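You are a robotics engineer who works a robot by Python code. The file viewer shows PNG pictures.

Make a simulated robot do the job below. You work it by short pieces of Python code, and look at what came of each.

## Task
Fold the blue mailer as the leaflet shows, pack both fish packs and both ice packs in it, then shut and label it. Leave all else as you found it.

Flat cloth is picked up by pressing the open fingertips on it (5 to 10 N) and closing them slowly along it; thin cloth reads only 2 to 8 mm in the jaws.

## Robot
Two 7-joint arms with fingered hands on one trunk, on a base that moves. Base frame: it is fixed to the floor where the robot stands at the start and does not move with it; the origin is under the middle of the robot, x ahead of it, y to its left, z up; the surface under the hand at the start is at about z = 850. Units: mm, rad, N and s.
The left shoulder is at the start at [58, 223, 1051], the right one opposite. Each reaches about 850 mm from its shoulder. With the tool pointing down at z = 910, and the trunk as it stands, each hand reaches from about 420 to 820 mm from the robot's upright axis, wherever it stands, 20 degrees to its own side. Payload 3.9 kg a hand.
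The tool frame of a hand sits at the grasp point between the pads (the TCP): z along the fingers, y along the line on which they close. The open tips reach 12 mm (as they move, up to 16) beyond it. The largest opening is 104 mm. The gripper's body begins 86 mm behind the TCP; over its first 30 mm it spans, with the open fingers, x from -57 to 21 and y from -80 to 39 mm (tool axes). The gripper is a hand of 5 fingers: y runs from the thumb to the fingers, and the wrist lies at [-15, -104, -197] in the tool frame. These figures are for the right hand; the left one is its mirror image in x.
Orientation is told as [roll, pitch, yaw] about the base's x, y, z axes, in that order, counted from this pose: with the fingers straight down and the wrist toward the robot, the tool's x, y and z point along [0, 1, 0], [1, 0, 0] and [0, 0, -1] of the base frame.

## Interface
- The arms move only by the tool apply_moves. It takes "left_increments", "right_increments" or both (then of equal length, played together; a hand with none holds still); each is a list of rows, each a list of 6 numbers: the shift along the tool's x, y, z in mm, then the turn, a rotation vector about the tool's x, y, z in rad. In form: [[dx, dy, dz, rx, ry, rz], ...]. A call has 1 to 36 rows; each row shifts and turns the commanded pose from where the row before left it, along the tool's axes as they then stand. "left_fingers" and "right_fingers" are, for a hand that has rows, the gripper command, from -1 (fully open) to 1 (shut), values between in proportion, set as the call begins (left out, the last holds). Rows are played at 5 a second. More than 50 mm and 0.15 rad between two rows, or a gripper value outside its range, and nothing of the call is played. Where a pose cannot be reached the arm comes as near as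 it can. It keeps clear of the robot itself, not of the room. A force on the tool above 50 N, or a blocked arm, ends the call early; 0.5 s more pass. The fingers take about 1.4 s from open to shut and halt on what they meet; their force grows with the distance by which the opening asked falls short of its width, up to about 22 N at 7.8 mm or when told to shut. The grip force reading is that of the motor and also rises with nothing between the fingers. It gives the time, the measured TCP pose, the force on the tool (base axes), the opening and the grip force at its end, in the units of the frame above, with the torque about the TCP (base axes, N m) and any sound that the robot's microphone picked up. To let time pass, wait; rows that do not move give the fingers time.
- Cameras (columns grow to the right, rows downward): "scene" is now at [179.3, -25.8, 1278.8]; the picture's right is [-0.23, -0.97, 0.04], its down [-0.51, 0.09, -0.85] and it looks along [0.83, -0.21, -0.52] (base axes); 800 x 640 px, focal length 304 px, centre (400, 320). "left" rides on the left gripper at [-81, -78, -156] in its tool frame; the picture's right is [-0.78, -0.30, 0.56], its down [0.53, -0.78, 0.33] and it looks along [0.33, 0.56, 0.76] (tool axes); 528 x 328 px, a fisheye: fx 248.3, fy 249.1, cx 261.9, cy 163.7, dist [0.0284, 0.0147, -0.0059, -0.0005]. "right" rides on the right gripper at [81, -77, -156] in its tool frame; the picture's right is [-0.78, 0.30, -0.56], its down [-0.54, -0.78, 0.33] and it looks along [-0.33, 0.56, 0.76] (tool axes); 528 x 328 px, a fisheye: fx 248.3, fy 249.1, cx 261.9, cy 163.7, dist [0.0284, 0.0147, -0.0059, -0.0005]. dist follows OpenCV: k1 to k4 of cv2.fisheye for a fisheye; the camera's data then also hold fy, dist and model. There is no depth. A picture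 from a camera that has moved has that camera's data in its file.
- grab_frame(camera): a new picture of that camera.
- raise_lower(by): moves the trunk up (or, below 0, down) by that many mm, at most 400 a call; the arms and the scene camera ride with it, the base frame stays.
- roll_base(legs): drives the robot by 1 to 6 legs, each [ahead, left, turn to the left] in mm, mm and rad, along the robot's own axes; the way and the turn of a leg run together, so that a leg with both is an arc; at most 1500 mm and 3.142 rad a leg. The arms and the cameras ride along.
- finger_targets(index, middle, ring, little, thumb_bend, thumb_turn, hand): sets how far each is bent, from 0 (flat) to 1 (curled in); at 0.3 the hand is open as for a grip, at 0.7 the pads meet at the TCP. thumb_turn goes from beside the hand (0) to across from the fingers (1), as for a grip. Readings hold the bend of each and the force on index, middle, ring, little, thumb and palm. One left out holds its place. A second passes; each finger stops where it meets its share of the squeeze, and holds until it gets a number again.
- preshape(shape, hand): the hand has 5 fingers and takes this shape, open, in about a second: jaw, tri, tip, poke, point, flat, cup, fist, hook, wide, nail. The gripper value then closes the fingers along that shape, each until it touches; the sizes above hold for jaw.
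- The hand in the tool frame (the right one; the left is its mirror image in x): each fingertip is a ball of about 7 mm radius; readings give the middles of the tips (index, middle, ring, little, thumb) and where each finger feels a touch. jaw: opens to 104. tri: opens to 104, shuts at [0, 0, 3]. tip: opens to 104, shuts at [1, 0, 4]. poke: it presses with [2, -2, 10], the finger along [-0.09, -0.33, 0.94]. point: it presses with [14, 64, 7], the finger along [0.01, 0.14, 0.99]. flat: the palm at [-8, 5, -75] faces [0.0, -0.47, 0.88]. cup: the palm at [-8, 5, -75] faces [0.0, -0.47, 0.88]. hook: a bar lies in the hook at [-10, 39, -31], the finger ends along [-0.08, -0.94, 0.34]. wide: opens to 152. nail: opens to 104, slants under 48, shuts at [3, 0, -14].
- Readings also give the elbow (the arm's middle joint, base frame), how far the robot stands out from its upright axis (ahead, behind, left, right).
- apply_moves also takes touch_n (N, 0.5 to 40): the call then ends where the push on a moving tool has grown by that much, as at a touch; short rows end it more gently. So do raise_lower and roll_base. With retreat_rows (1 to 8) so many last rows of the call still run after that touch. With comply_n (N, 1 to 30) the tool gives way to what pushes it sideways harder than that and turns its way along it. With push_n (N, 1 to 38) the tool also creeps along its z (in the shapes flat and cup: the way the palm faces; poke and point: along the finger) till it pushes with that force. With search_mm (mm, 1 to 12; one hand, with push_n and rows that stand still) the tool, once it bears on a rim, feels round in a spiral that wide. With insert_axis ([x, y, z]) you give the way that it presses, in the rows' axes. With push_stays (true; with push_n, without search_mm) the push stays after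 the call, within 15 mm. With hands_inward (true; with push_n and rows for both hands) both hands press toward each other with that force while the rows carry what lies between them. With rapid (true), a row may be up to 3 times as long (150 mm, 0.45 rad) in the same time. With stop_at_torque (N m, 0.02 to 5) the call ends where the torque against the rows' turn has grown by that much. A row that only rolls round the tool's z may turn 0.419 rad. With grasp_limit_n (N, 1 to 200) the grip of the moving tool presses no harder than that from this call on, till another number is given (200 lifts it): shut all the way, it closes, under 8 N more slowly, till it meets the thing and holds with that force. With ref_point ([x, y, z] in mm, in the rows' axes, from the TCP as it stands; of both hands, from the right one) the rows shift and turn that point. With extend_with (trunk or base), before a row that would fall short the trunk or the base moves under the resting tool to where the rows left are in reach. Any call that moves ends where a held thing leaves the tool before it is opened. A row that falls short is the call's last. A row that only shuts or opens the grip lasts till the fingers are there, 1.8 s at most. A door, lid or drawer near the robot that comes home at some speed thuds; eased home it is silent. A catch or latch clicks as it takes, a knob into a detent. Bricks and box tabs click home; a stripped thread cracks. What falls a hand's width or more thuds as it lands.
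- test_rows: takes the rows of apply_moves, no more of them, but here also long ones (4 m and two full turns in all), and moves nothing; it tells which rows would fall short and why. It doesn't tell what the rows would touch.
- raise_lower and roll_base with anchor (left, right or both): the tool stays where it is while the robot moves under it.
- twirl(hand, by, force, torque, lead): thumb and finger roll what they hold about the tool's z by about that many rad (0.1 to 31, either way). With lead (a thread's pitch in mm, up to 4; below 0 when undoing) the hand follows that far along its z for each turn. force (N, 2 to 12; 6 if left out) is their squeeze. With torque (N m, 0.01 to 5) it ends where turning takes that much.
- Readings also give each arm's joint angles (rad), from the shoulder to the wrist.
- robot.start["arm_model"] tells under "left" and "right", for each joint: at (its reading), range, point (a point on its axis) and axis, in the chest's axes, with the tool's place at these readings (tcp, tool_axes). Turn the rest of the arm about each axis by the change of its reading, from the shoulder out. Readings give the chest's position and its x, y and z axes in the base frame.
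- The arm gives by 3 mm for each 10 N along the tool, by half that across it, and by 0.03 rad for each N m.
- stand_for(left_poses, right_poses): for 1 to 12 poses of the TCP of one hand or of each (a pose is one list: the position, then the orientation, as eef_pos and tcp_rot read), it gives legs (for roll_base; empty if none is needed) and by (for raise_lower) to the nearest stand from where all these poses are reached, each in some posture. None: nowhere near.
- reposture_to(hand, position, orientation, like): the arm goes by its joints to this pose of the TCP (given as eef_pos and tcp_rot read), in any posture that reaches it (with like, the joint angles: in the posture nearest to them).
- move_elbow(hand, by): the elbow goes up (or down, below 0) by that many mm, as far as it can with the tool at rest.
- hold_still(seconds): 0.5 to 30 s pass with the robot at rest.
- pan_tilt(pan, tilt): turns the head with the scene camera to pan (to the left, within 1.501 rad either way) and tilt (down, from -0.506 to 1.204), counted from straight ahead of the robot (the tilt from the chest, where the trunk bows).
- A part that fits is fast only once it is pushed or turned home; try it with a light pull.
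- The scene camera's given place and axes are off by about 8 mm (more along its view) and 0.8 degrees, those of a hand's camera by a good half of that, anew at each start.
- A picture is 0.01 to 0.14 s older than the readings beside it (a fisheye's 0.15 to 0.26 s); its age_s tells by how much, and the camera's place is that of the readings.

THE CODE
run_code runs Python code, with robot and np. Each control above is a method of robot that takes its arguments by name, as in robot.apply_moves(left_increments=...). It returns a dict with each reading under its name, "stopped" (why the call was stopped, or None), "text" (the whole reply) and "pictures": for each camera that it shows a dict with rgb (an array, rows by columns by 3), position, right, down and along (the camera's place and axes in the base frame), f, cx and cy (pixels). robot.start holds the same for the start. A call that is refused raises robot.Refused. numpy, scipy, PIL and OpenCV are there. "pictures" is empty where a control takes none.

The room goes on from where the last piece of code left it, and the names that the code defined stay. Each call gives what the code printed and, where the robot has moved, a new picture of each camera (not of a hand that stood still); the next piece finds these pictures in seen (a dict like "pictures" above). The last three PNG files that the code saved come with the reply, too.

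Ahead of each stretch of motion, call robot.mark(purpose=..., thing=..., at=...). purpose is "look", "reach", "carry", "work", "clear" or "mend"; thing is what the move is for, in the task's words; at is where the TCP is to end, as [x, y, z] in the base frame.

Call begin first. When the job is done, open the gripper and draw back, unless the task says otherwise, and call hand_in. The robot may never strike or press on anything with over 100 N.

Request:
begin()

```text
The code runs in /workdir/runs/start0.
clock: 0.0
left_eef_pos: [546.4, 26.6, 1041.0]
left_tcp_rot: [0.001, 0.002, 0.0]
left_wrist_force: [-0.6, -0.9, 0.8]
left_wrist_torque: [-0.02, 0.0, 0.01]
left_gripper_width: 103.4
left_finger_force: 0.1
left_shape: jaw
left_bend: [0.3, 0.3, 0.3, 0.3, 0.3, 0.97]
left_finger forces: [0.0, 0.0, 0.1, 0.0, 0.0, 0.0]
left_fingertips: [[-4.6, 58.4, 2.3], [10.2, 59.0, 3.9], [27.9, 60.3, -0.4], [42.8, 56.9, -19.0], [0.3, -58.9, 2.4]]
left_joint angles: [1.976, 0.342, -1.276, 1.623, -1.951, 1.73, -1.948]
left_elbow: [362.5, 315.8, 1129.8]
right_eef_pos: [460.6, -389.2, 1046.0]
right_tcp_rot: [0.002, 0.001, -0.001]
right_wrist_force: [0.3, 0.4, -0.4]
right_wrist_torque: [0.0, 0.0, -0.02]
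right_gripper_width: 103.7
right_finger_force: 0.1
right_shape: jaw
right_bend: [0.3, 0.3, 0.3, 0.3, 0.3, 0.97]
right_finger forces: [0.0, 0.0, 0.0, 0.1, 0.0, 0.1]
right_fingertips: [[5.4, 58.0, 1.8], [-11.7, 59.3, 3.7], [-27.8, 59.5, -0.2], [-42.8, 56.6, -18.5], [-0.1, -59.0, 2.3]]
right_joint angles: [0.188, 2.058, 0.265, 1.906, 1.841, -1.07, 0.482]
right_elbow: [73.6, -508.8, 1209.7]
trunk travel left (down, up): [-175.0, 216.0]
robot x, y, heading: [0.9, -1.3, 0.006]
stands out: [622.0, 424.0, 383.0, 589.0]
chest position: [20.0, -2.5, 1056.2]
chest axes: [[0.9858, 0.0003, -0.1681], [0.0, 1.0, 0.0016], [0.1681, -0.0015, 0.9858]]
head pan, tilt: [-0.234, 0.382]
at 0 s; pictures: scene, right, left
```

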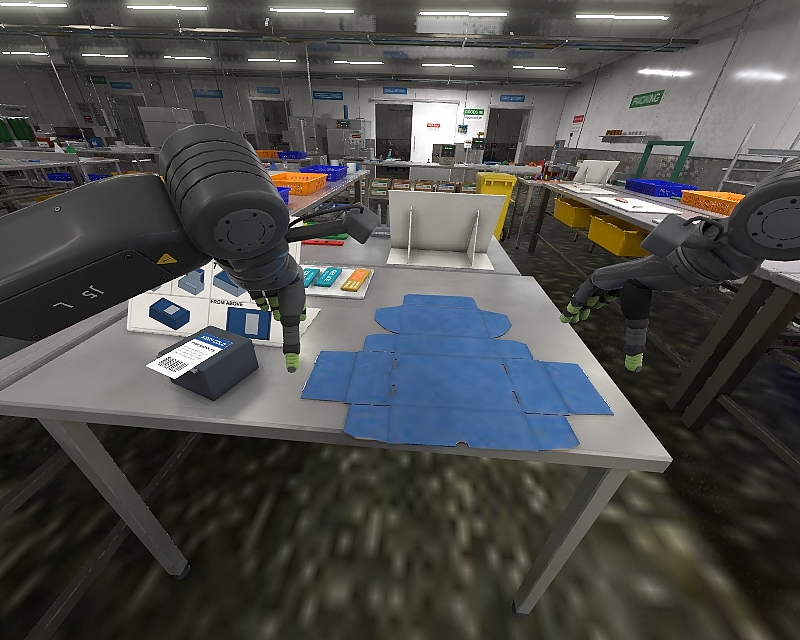

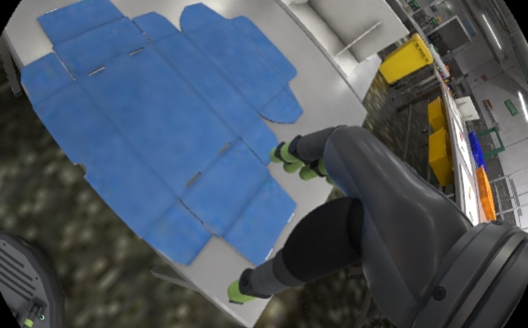

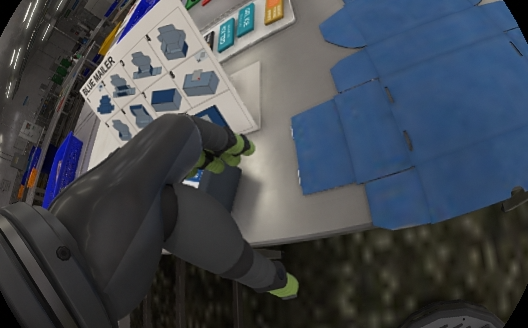

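```python
from PIL import Image
import cv2, os, json
print(os.getcwd())
st=robot.start
print(st.keys())
for k,p in st['pictures'].items():
    print(k,{a:(b if a!='rgb' else b.shape) for a,b in p.items()})
print(json.dumps(st['arm_model'],default=lambda o:np.array(o).tolist()))
def crop(p,x0,y0,x1,y1,s,name):
    im=Image.fromarray(p['rgb'] if isinstance(p,dict) else p).crop((x0,y0,x1,y1)); im=im.resize((int(im.width*s),int(im.height*s)),Image.BICUBIC); im.save(name); return im
crop(st['pictures']['scene'],280,260,660,480,4,'a.png')
crop(st['pictures']['left'],60,0,320,200,5,'b.png')
crop(st['pictures']['scene'],100,220,400,420,4,'c.png')
```

```text
/workdir/runs/start0
dict_keys(['stopped', 'text', 'clock', 'left_eef_pos', 'left_tcp_rot', 'left_wrist_force', 'left_wrist_torque', 'left_gripper_width', 'left_finger_force', 'left_shape', 'left_bend', 'left_finger forces', 'left_fingertips', 'left_joint angles', 'left_elbow', 'right_eef_pos', 'right_tcp_rot', 'right_wrist_force', 'right_wrist_torque', 'right_gripper_width', 'right_finger_force', 'right_shape', 'right_bend', 'right_finger forces', 'right_fingertips', 'right_joint angles', 'right_elbow', 'trunk travel left (down, up)', 'robot x, y, heading', 'stands out', 'chest position', 'chest axes', 'head pan, tilt', 'pictures', 'arm_model'])
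scene {'position': array([ 179.3,  -25.8, 1278.8]), 'right': array([-0.2291, -0.9727,  0.0375]), 'down': array([-0.5141,  0.0881, -0.8532]), 'along': array([ 0.8266, -0.2148, -0.5202]), 'f': 303.8, 'cx': 400.0, 'cy': 320.0, 'age_s': 0.039, 'rgb': (640, 800, 3)}
right {'position': array([ 384.4, -308.7, 1202.4]), 'right': array([ 0.2962, -0.7768,  0.5557]), 'down': array([-0.776 , -0.5349, -0.3341]), 'along': array([ 0.5567, -0.3322, -0.7613]), 'f': 248.3, 'cx': 261.9, 'cy': 163.7, 'fy': 249.1, 'dist': array([ 0.0284,  0.0147, -0.0059, -0.0005]), 'model': 'fisheye', 'age_s': 0.163, 'rgb': (328, 528, 3)}
left {'position': array([ 467. ,  -55.1, 1195.4]), 'right': array([-0.2962, -0.7753, -0.5579]), 'down': array([-0.7761,  0.5358, -0.3325]), 'along': array([ 0.5567,  0.3345, -0.7604]), 'f': 248.3, 'cx': 261.9, 'cy': 163.7, 'fy': 249.1, 'dist': array([ 0.0284,  0.0147, -0.0059, -0.0005]), 'model': 'fisheye', 'age_s': 0.204, 'rgb': (328, 528, 3)}
{"left": {"at": [1.97606, 0.34156, -1.27653, 1.62281, -1.95075, 1.7291, -1.94779], "range": [[-1.15192, 2.96706], [-0.40143, 2.56563], [-2.56563, 2.56563], [0.03491, 2.51327], [-2.86234, 2.86234], [-2.00713, 2.00713], [-3.00197, 3.00197]], "point": [[38.3, 155.2, 0.2], [38.3, 224.7, 0.1], [123.4, 257.7, 36.7], [325.4, 316.5, 129.9], [355.9, 233.5, 174.0], [383.5, 44.9, 251.1], [423.5, 44.8, 213.4]], "axis": [[-0.0003, -1.0, 0.0015], [-0.3957, 0.0015, 0.9184], [-0.8654, -0.3354, -0.3723], [0.4678, -0.2747, -0.8401], [-0.1342, 0.9174, -0.3747], [0.6377, 0.3693, 0.6759], [-0.7278, 0.0017, 0.6857]], "slides": [false, false, false, false, false, false, false], "tcp": [519.7, 29.5, 74.3], "tool_axes": [[0.0004, 1.0, -0.0021], [0.9857, 0.0, 0.1686], [0.1686, -0.0022, -0.9857]]}, "right": {"at": [0.18902, 2.05722, 0.26512, 1.9066, 1.84167,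 -1.07024, 0.48189], "range": [[-1.15192, 2.96706], [-0.40143, 2.56563], [-2.56563, 2.56563], [0.03491, 2.51327], [-2.86234, 2.86234], [-2.00713, 2.00713], [-3.00197, 3.00197]], "point": [[38.2, -151.9, 0.7], [38.2, -221.4, 0.8], [29.5, -308.2, 46.0], [27.2, -508.3, 159.8], [116.9, -484.8, 194.0], [298.3, -401.1, 242.4], [338.4, -401.1, 204.7]], "axis": [[-0.0003, -1.0, 0.0015], [-0.9819, 0.0, -0.1894], [-0.0888, -0.8832, 0.4604], [-0.4188, 0.4525, 0.7873], [0.8825, 0.4071, 0.2355], [0.3182, -0.8855, 0.3385], [0.7274, -0.0009, -0.6862]], "slides": [false, false, false, false, false, false, false], "tcp": [434.4, -386.3, 65.5], "tool_axes": [[-0.0002, 1.0, -0.0016], [0.9858, 0.0005, 0.1679], [0.1679, -0.0016, -0.9858]]}}
at 0 s; pictures: a.png, b.png, c.png
```

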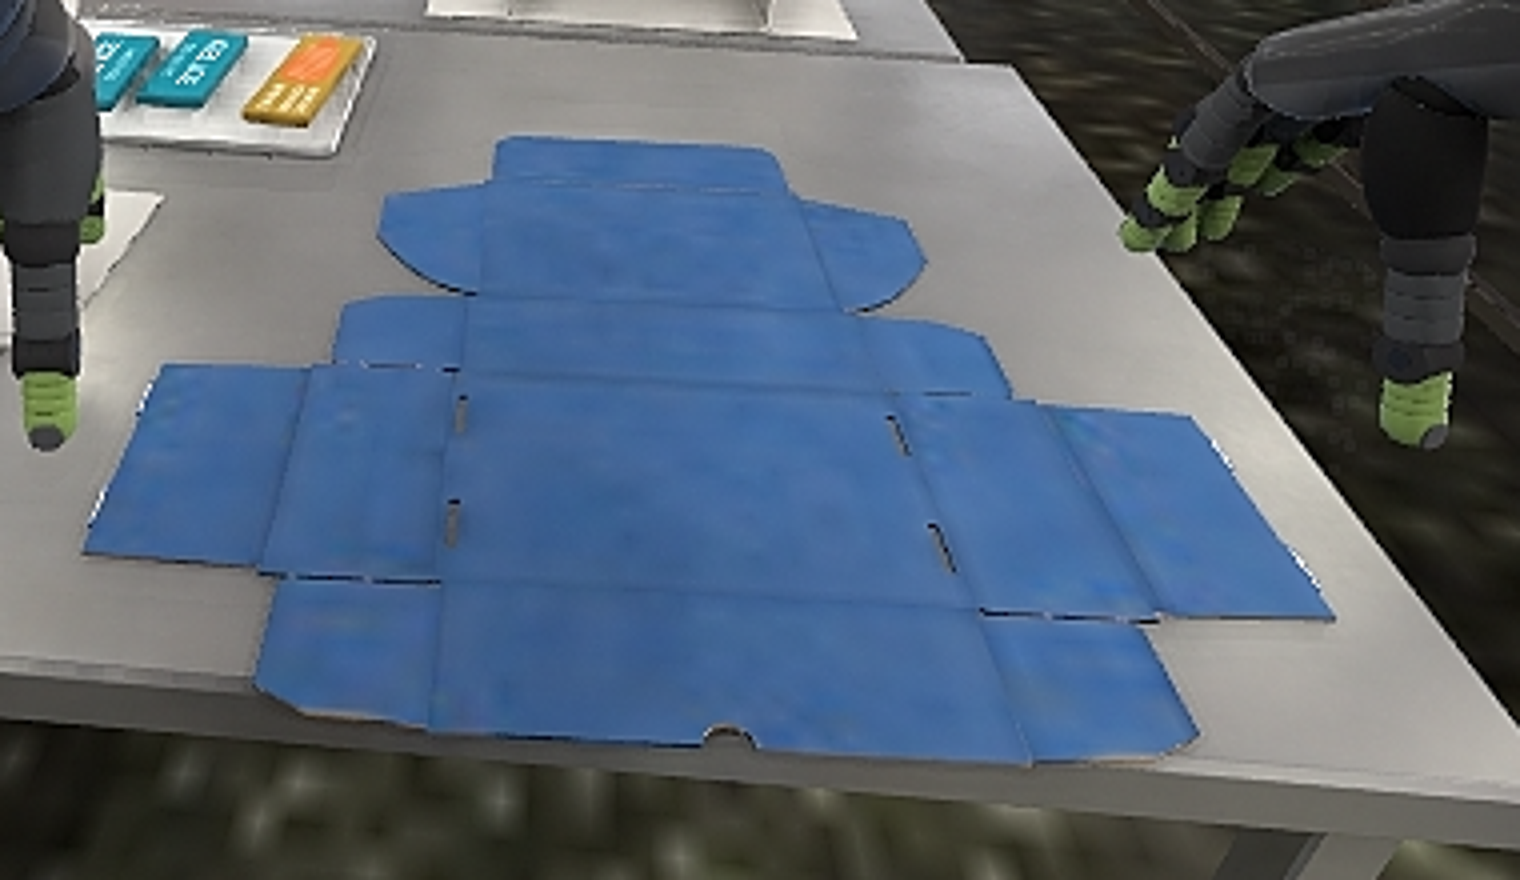

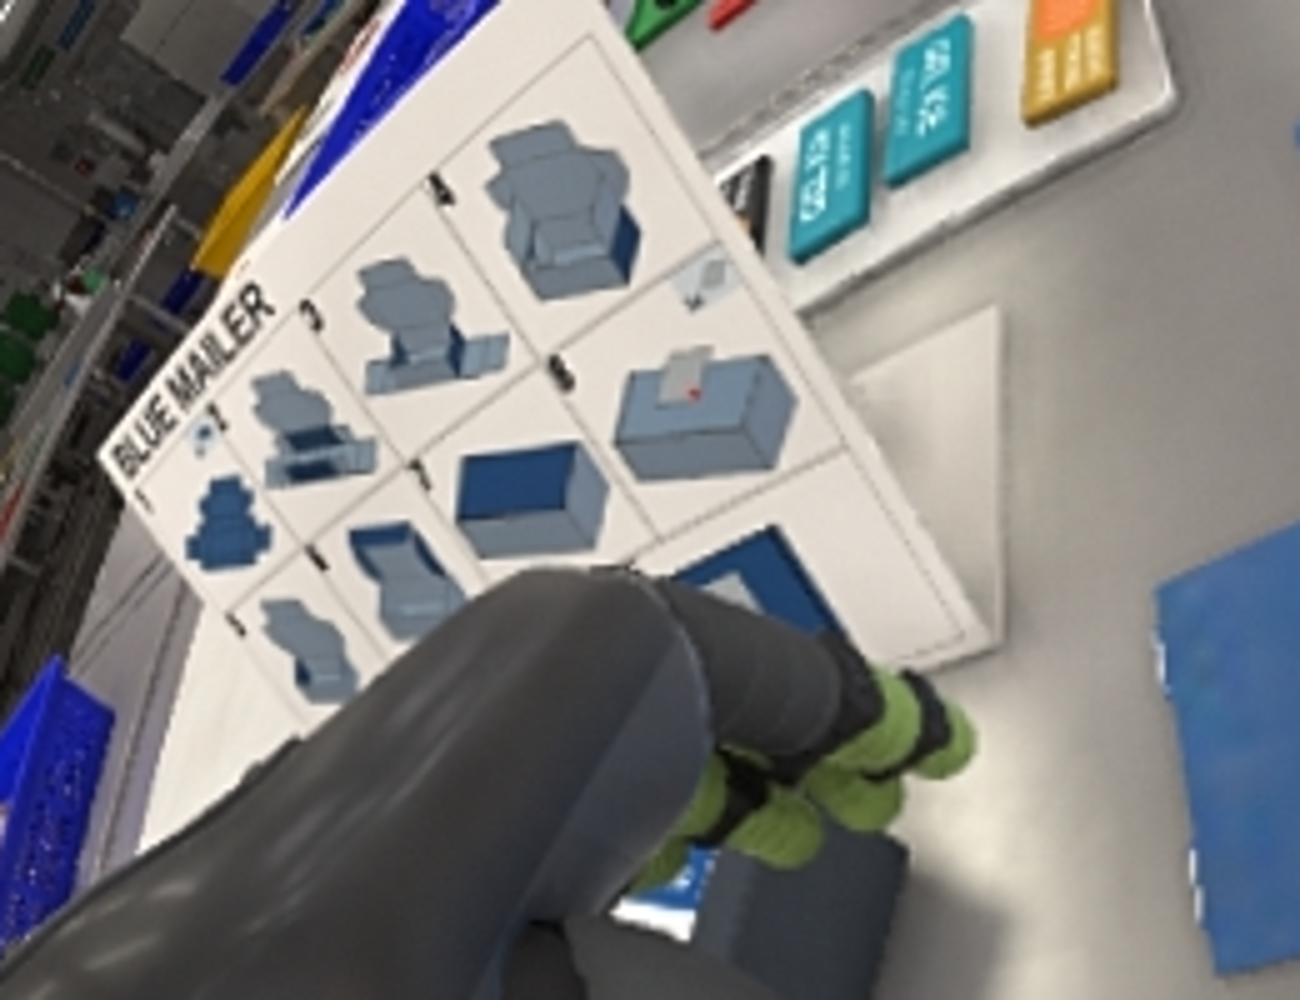

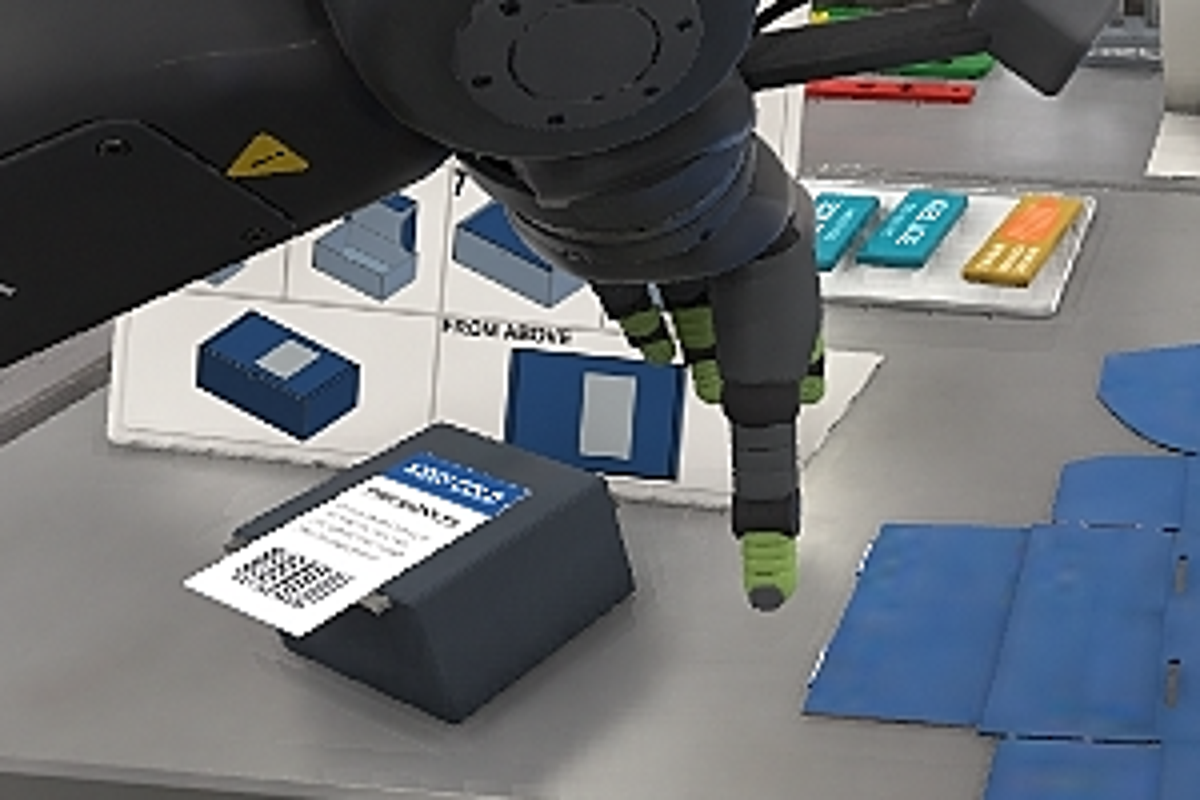

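```python
from scipy.spatial.transform import Rotation as Rot
np.set_printoptions(precision=2,suppress=True,linewidth=160)
def camR(p): return np.array([p['right'],p['down'],p['along']],float)
def proj(p,X):
    X=np.asarray(X,float); c=(X-np.array(p['position']))@camR(p).T
    if p.get('model')=='fisheye':
        r=np.hypot(c[...,0],c[...,1])+1e-9; th=np.arctan2(r,c[...,2]); k=p['dist']
        td=th*(1+k[0]*th**2+k[1]*th**4+k[2]*th**6+k[3]*th**8)
        u=p['f']*td*c[...,0]/r+p['cx']; v=p['fy']*td*c[...,1]/r+p['cy']
        bad=th>1.5
        u=np.where(bad,-1e4,u); v=np.where(bad,-1e4,v)
        return np.stack([u,v],-1)
    z=np.where(c[...,2]>1,c[...,2],1e-3)
    return np.stack([p['f']*c[...,0]/z+p['cx'],p['f']*c[...,1]/z+p['cy']],-1)
def ray(p,u,v):
    if p.get('model')=='fisheye':
        x=(u-p['cx'])/p['f']; y=(v-p['cy'])/p['fy']; td=np.hypot(x,y)+1e-12; th=td; k=p['dist']
        for i in range(20): th=td/(1+k[0]*th**2+k[1]*th**4+k[2]*th**6+k[3]*th**8)
        d=np.array([np.sin(th)*x/td,np.sin(th)*y/td,np.cos(th)])
    else:
        d=np.array([(u-p['cx'])/p['f'],(v-p['cy'])/p['f'],1.]); d/=np.linalg.norm(d)
    return d@camR(p)
def onz(p,u,v,z):
    d=ray(p,u,v); o=np.array(p['position']); return o+d*(z-o[2])/d[2]
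def tri(*obs):
    A=np.zeros((3,3)); b=np.zeros(3)
    for p,u,v in obs:
        d=ray(p,u,v); M=np.eye(3)-np.outer(d,d); A+=M; b+=M@np.array(p['position'])
    X=np.linalg.solve(A,b)
    return X,[float(np.linalg.norm(proj(p,X)-[u,v])) for p,u,v in obs]
def ortho(p,z,x0,x1,y0,y1,s=2,name=None,grid=50):
    # picture: up = +x, left = +y
    H=int((x1-x0)*s); W=int((y1-y0)*s)
    xs=x1-(np.arange(H)+.5)/s; ys=y1-(np.arange(W)+.5)/s
    X=np.stack(np.broadcast_arrays(xs[:,None],ys[None,:],z),-1)
    uv=proj(p,X).astype(np.float32)
    im=cv2.remap(np.ascontiguousarray(p['rgb']),uv[...,0]-.5,uv[...,1]-.5,cv2.INTER_CUBIC)
    if grid:
        for x in range(int(np.ceil(x0/grid))*grid,int(x1)+1,grid):
            r=int((x1-x)*s); cv2.line(im,(0,r),(12,r),(255,255,0),1); cv2.putText(im,str(x),(14,r+4),0,.45,(255,255,0),1)
            for y in range(int(np.ceil(y0/grid))*grid,int(y1)+1,grid):
                cv2.drawMarker(im,(int((y1-y)*s),r),(255,255,0),cv2.MARKER_CROSS,7,1)
        for y in range(int(np.ceil(y0/grid))*grid,int(y1)+1,grid):
            c=int((y1-y)*s); cv2.putText(im,str(y),(c-15,14),0,.45,(255,255,0),1)
    if name: Image.fromarray(im).save(name)
    return im
P0=st['pictures']
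ortho(P0['scene'],852,330,1000,-520,150,2,'a.png')
ortho(P0['right'],852,330,1000,-520,150,2,'b.png')
ortho(P0['left'],852,330,1000,-520,150,2,'c.png');
```

```text
at 0 s; pictures: a.png, b.png, c.png
```

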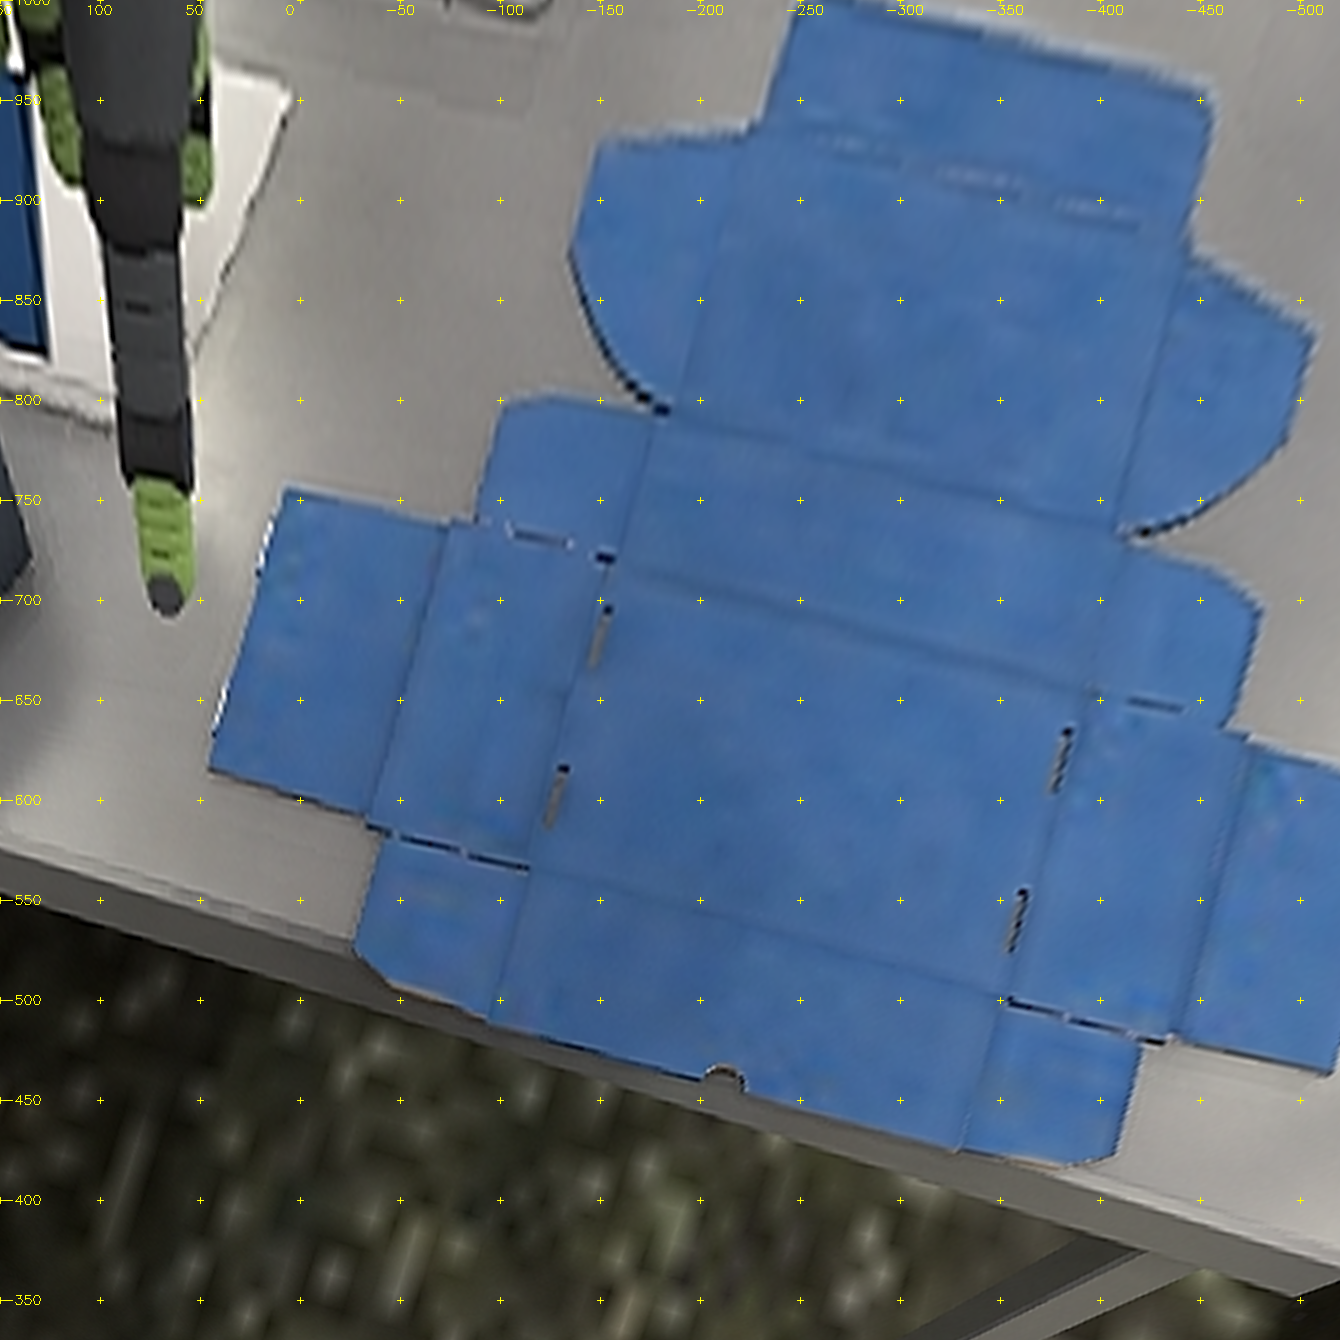

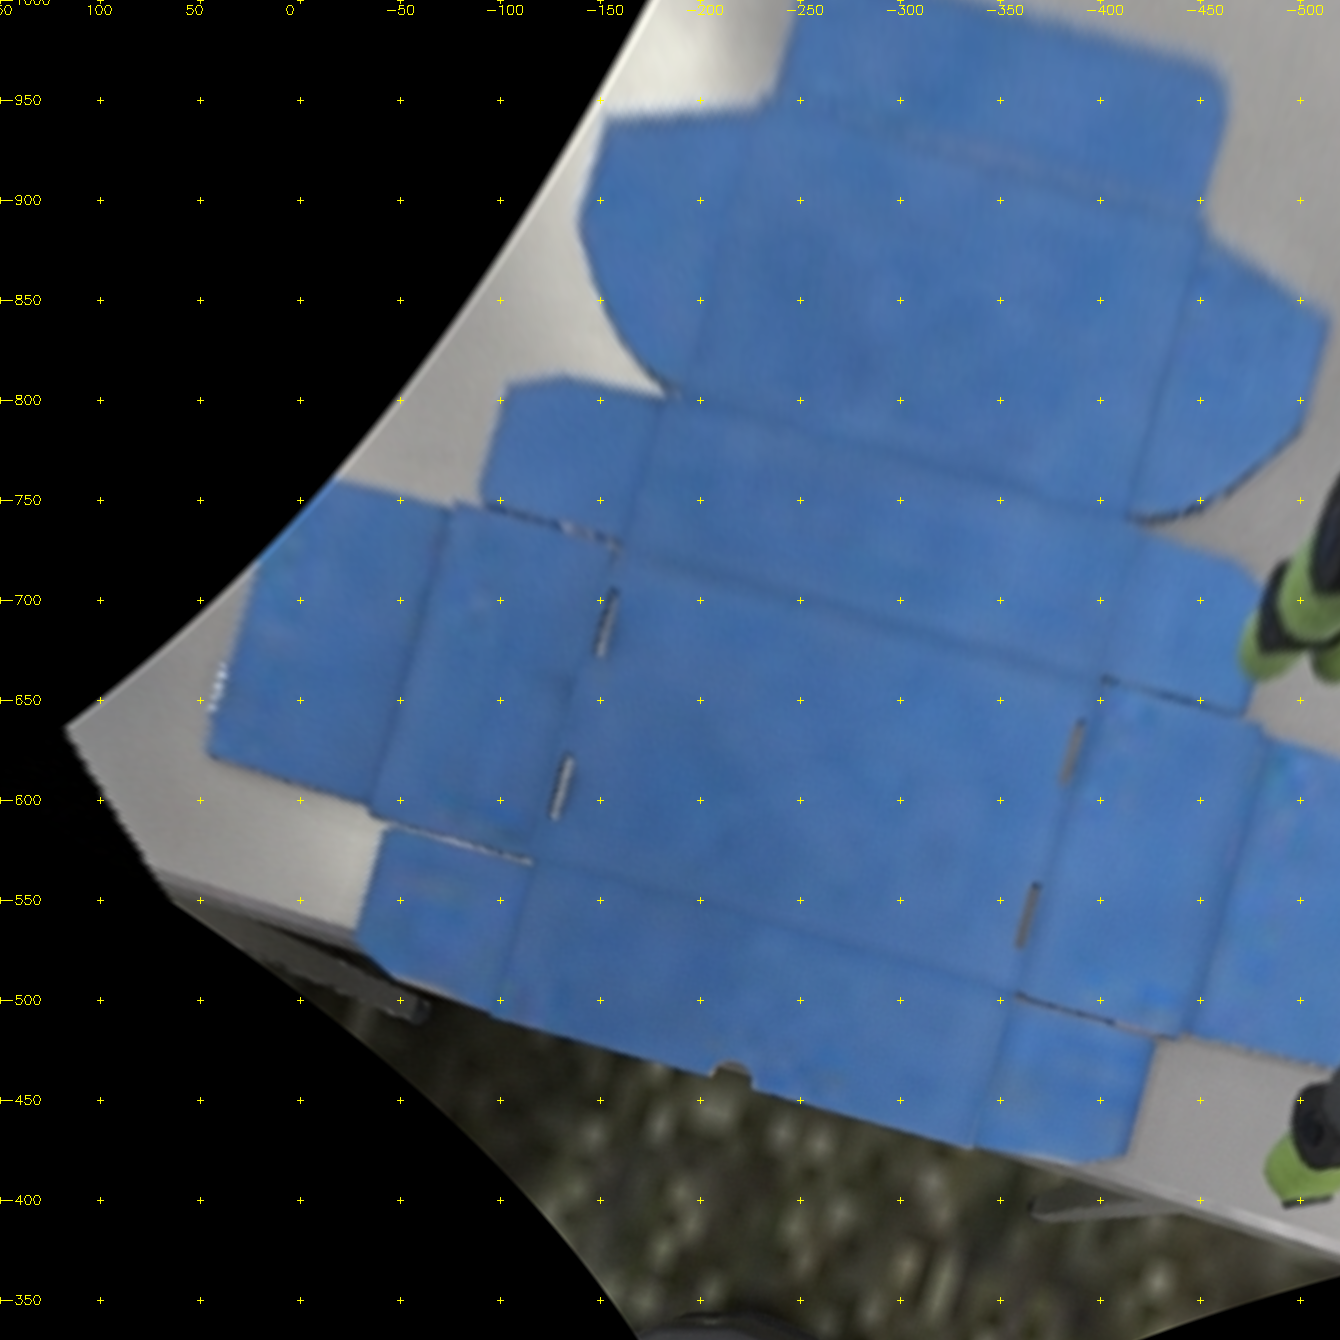

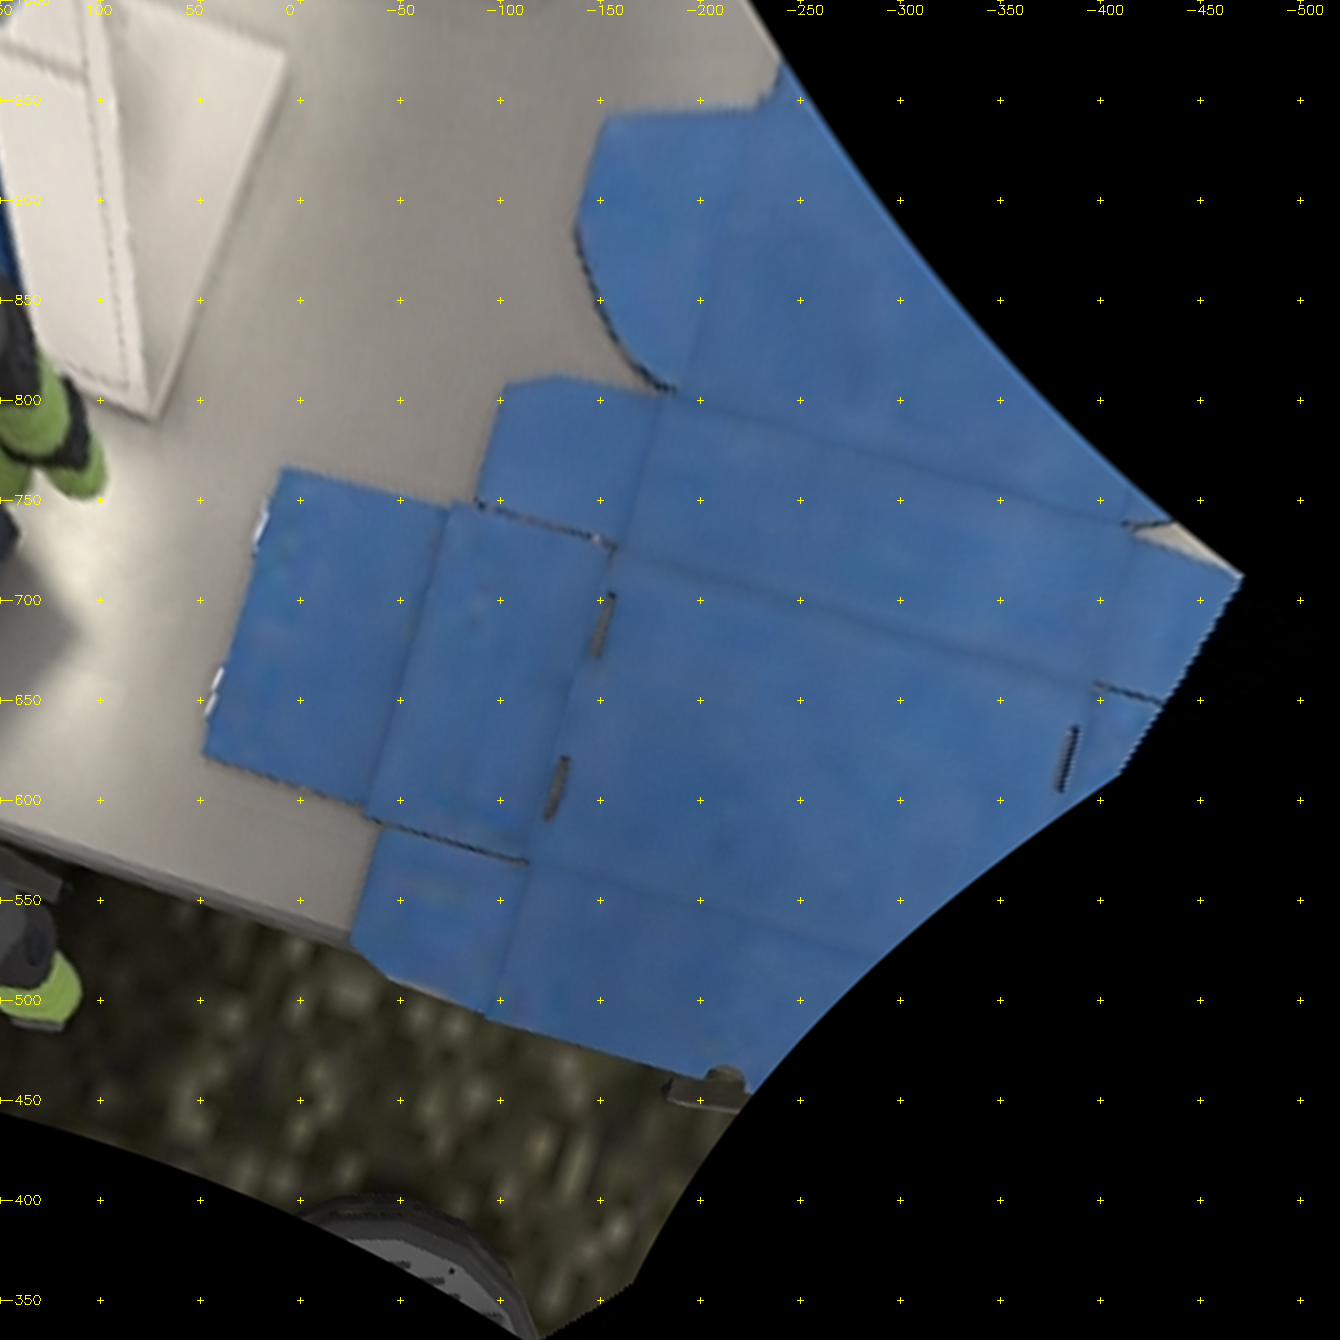

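```python
def grab(cam,n=1):
    ims=[]
    for i in range(n):
        r=robot.grab_frame(camera=cam)
        p=r['pictures'][cam]; ims.append(p['rgb'].astype(np.float32))
    p=dict(p); p['rgb']=np.clip(np.mean(ims,0)+.5,0,255).astype(np.uint8); return p
L0=grab('left',6); S0=grab('scene',6); R0=grab('right',6)
def virt(p,u,v,fov,up=(0,0,1),N=1300,name=None,asp=1.0):
    a=ray(p,u,v); r=np.cross(a,up); r/=np.linalg.norm(r); d=np.cross(a,r)
    f=N/2/np.tan(fov/2); H=int(N*asp)
    U,V=np.meshgrid(np.arange(N)-N/2,np.arange(H)-H/2)
    X=np.array(p['position'])+1000*(a+U[...,None]/f*r+V[...,None]/f*d)
    uv=proj(p,X).astype(np.float32)
    im=cv2.remap(np.ascontiguousarray(p['rgb']),uv[...,0]-.5,uv[...,1]-.5,cv2.INTER_LANCZOS4)
    if name: Image.fromarray(im).save(name)
    return dict(rgb=im,position=p['position'],right=r,down=d,along=a,f=f,cx=N/2,cy=H/2)
V=virt(L0,160,85,0.85,name='a.png')
```

```text
at 0 s; pictures: a.png
```

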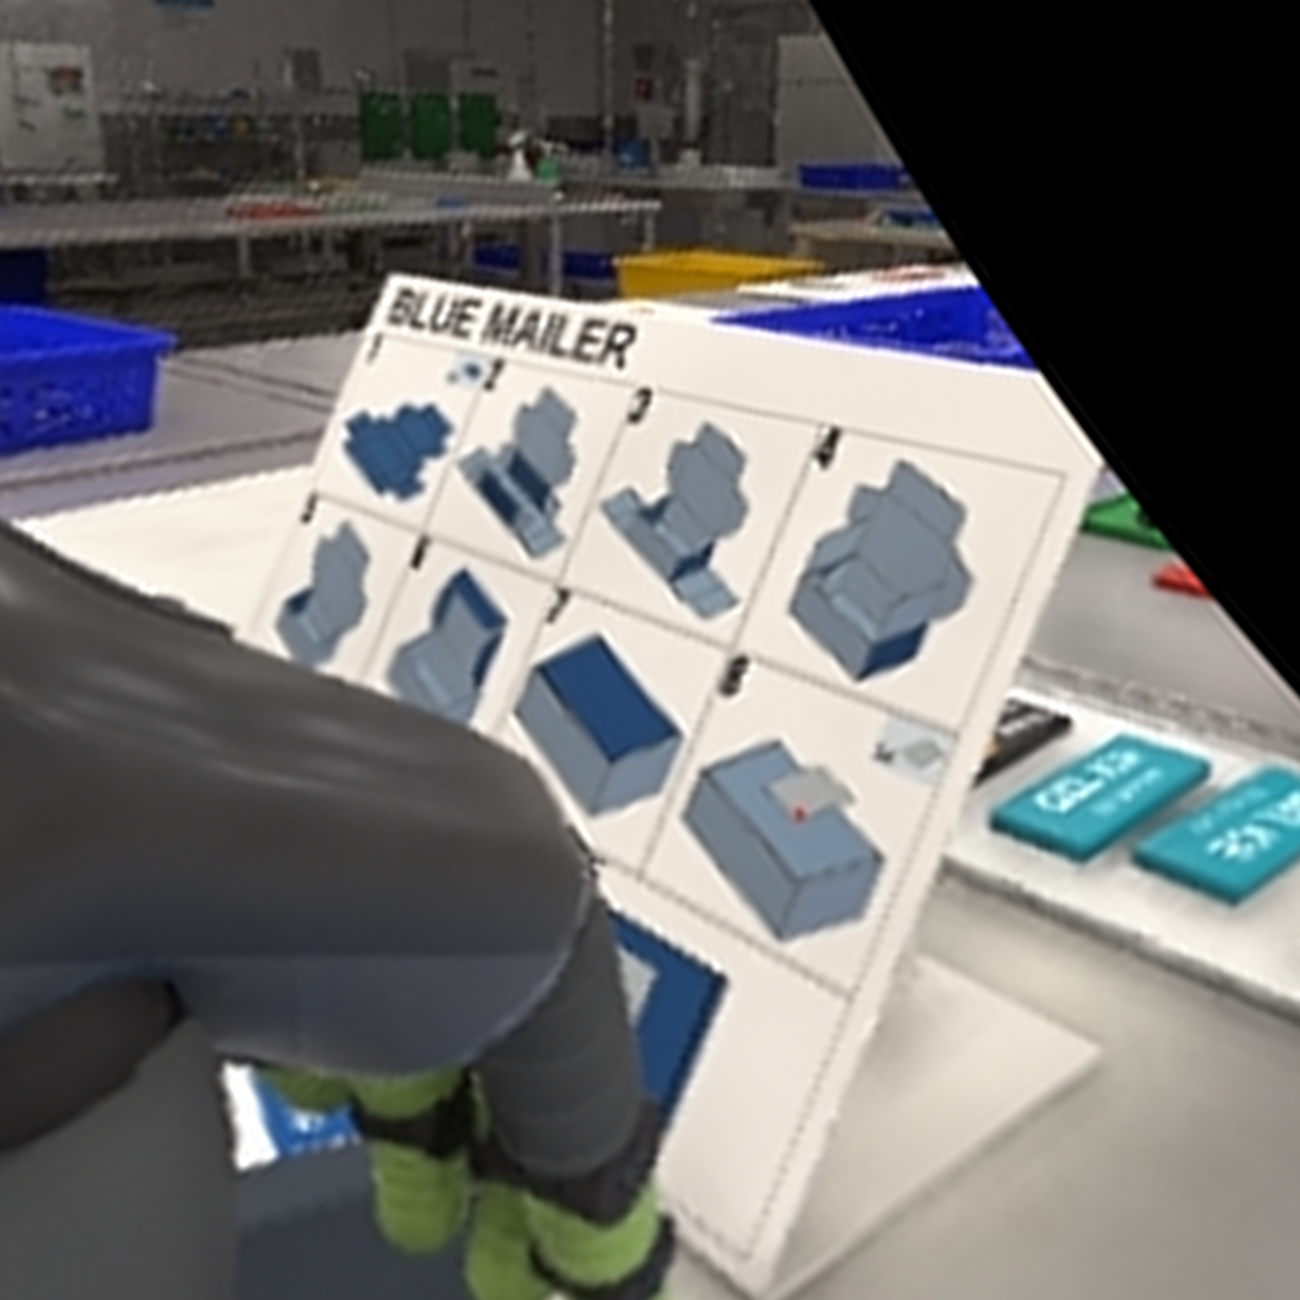

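```python
src=np.array([(372,330),(1065,470),(850,998),(312,493),(960,735),(735,650),(640,875),(748,1260)],np.float32)
dst=np.array([(0,0),(4,0),(4,2),(0,1),(4,1),(3,1),(3,2),(4,3)],np.float32)*[380,380]+[30,60]
H,_=cv2.findHomography(src,dst.astype(np.float32))
im=cv2.warpPerspective(V['rgb'],H,(1600,900),flags=cv2.INTER_CUBIC)
Image.fromarray(im).save('a.png')
V2=virt(S0,215,325,0.6,name='b.png')
```

```text
at 0 s; pictures: a.png, b.png
```

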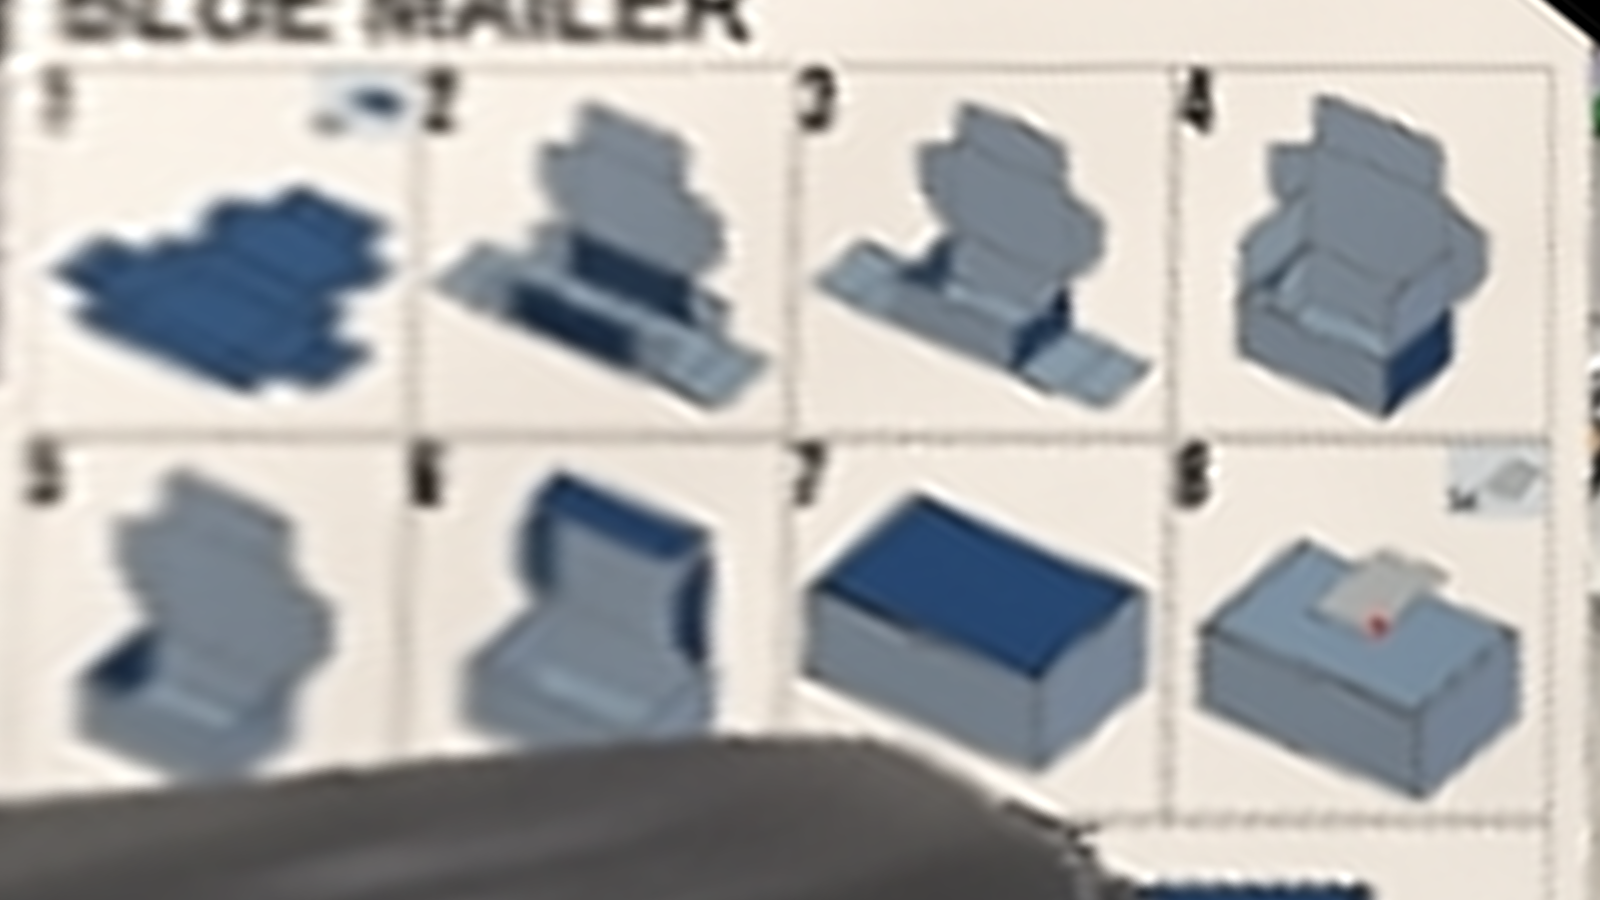

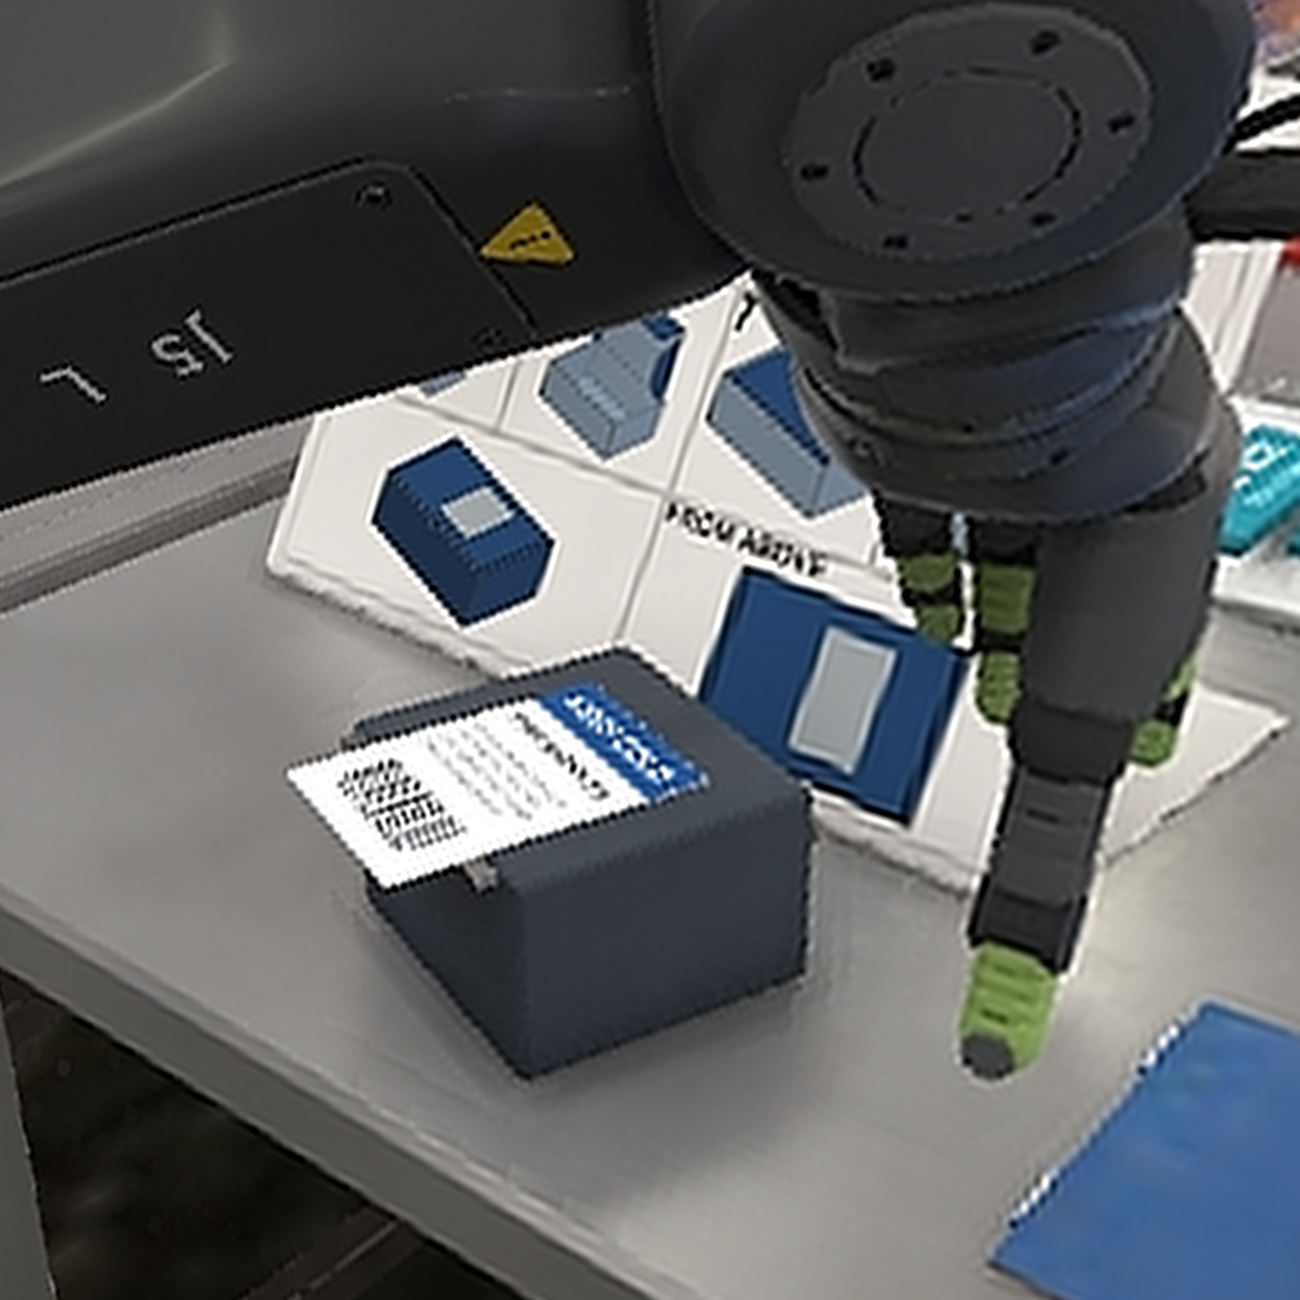

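```python
def Rz(a): return Rot.from_euler('z',a).as_matrix()
class Frame:
    def __init__(s,x,y,yaw,z=0): s.o=np.array([x,y,z],float); s.yaw=yaw; s.R=Rz(yaw)
    def w(s,p): return np.asarray(p,float)@s.R.T+s.o
    def l(s,p): return (np.asarray(p,float)-s.o)@s.R
def orthoF(p,F,z,x0,x1,y0,y1,s=2,name=None,grid=50):
    H=int((x1-x0)*s); W=int((y1-y0)*s)
    xs=x1-(np.arange(H)+.5)/s; ys=y1-(np.arange(W)+.5)/s
    X=F.w(np.stack(np.broadcast_arrays(xs[:,None],ys[None,:],z),-1))
    uv=proj(p,X).astype(np.float32)
    im=cv2.remap(np.ascontiguousarray(p['rgb']),uv[...,0]-.5,uv[...,1]-.5,cv2.INTER_CUBIC)
    if grid:
        for x in range(int(np.ceil(x0/grid))*grid,int(x1)+1,grid):
            r=int((x1-x)*s); cv2.putText(im,str(x),(2,r+4),0,.45,(255,255,0),1)
            for y in range(int(np.ceil(y0/grid))*grid,int(y1)+1,grid):
                cv2.drawMarker(im,(int((y1-y)*s),r),(255,255,0),cv2.MARKER_CROSS,7,1)
        for y in range(int(np.ceil(y0/grid))*grid,int(y1)+1,grid):
            c=int((y1-y)*s); cv2.putText(im,str(y),(c-15,14),0,.45,(255,255,0),1)
    if name: Image.fromarray(im).save(name)
    return im
B=Frame(614.5,-257,np.radians(-15.2))
def enh(im):
    f=im.astype(np.float32); g=cv2.GaussianBlur(f,(0,0),12); return np.clip(g+(f-g)*3,0,255).astype(np.uint8)
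Image.fromarray(enh(orthoF(R0,B,852,-200,420,-340,340,2))).save('a.png')
Image.fromarray(enh(orthoF(L0,B,852,-200,420,-340,340,2))).save('b.png')
orthoF(S0,B,852,-250,750,-450,850,1.2,'c.png');
```

```text
at 0 s; pictures: a.png, b.png, c.png
```

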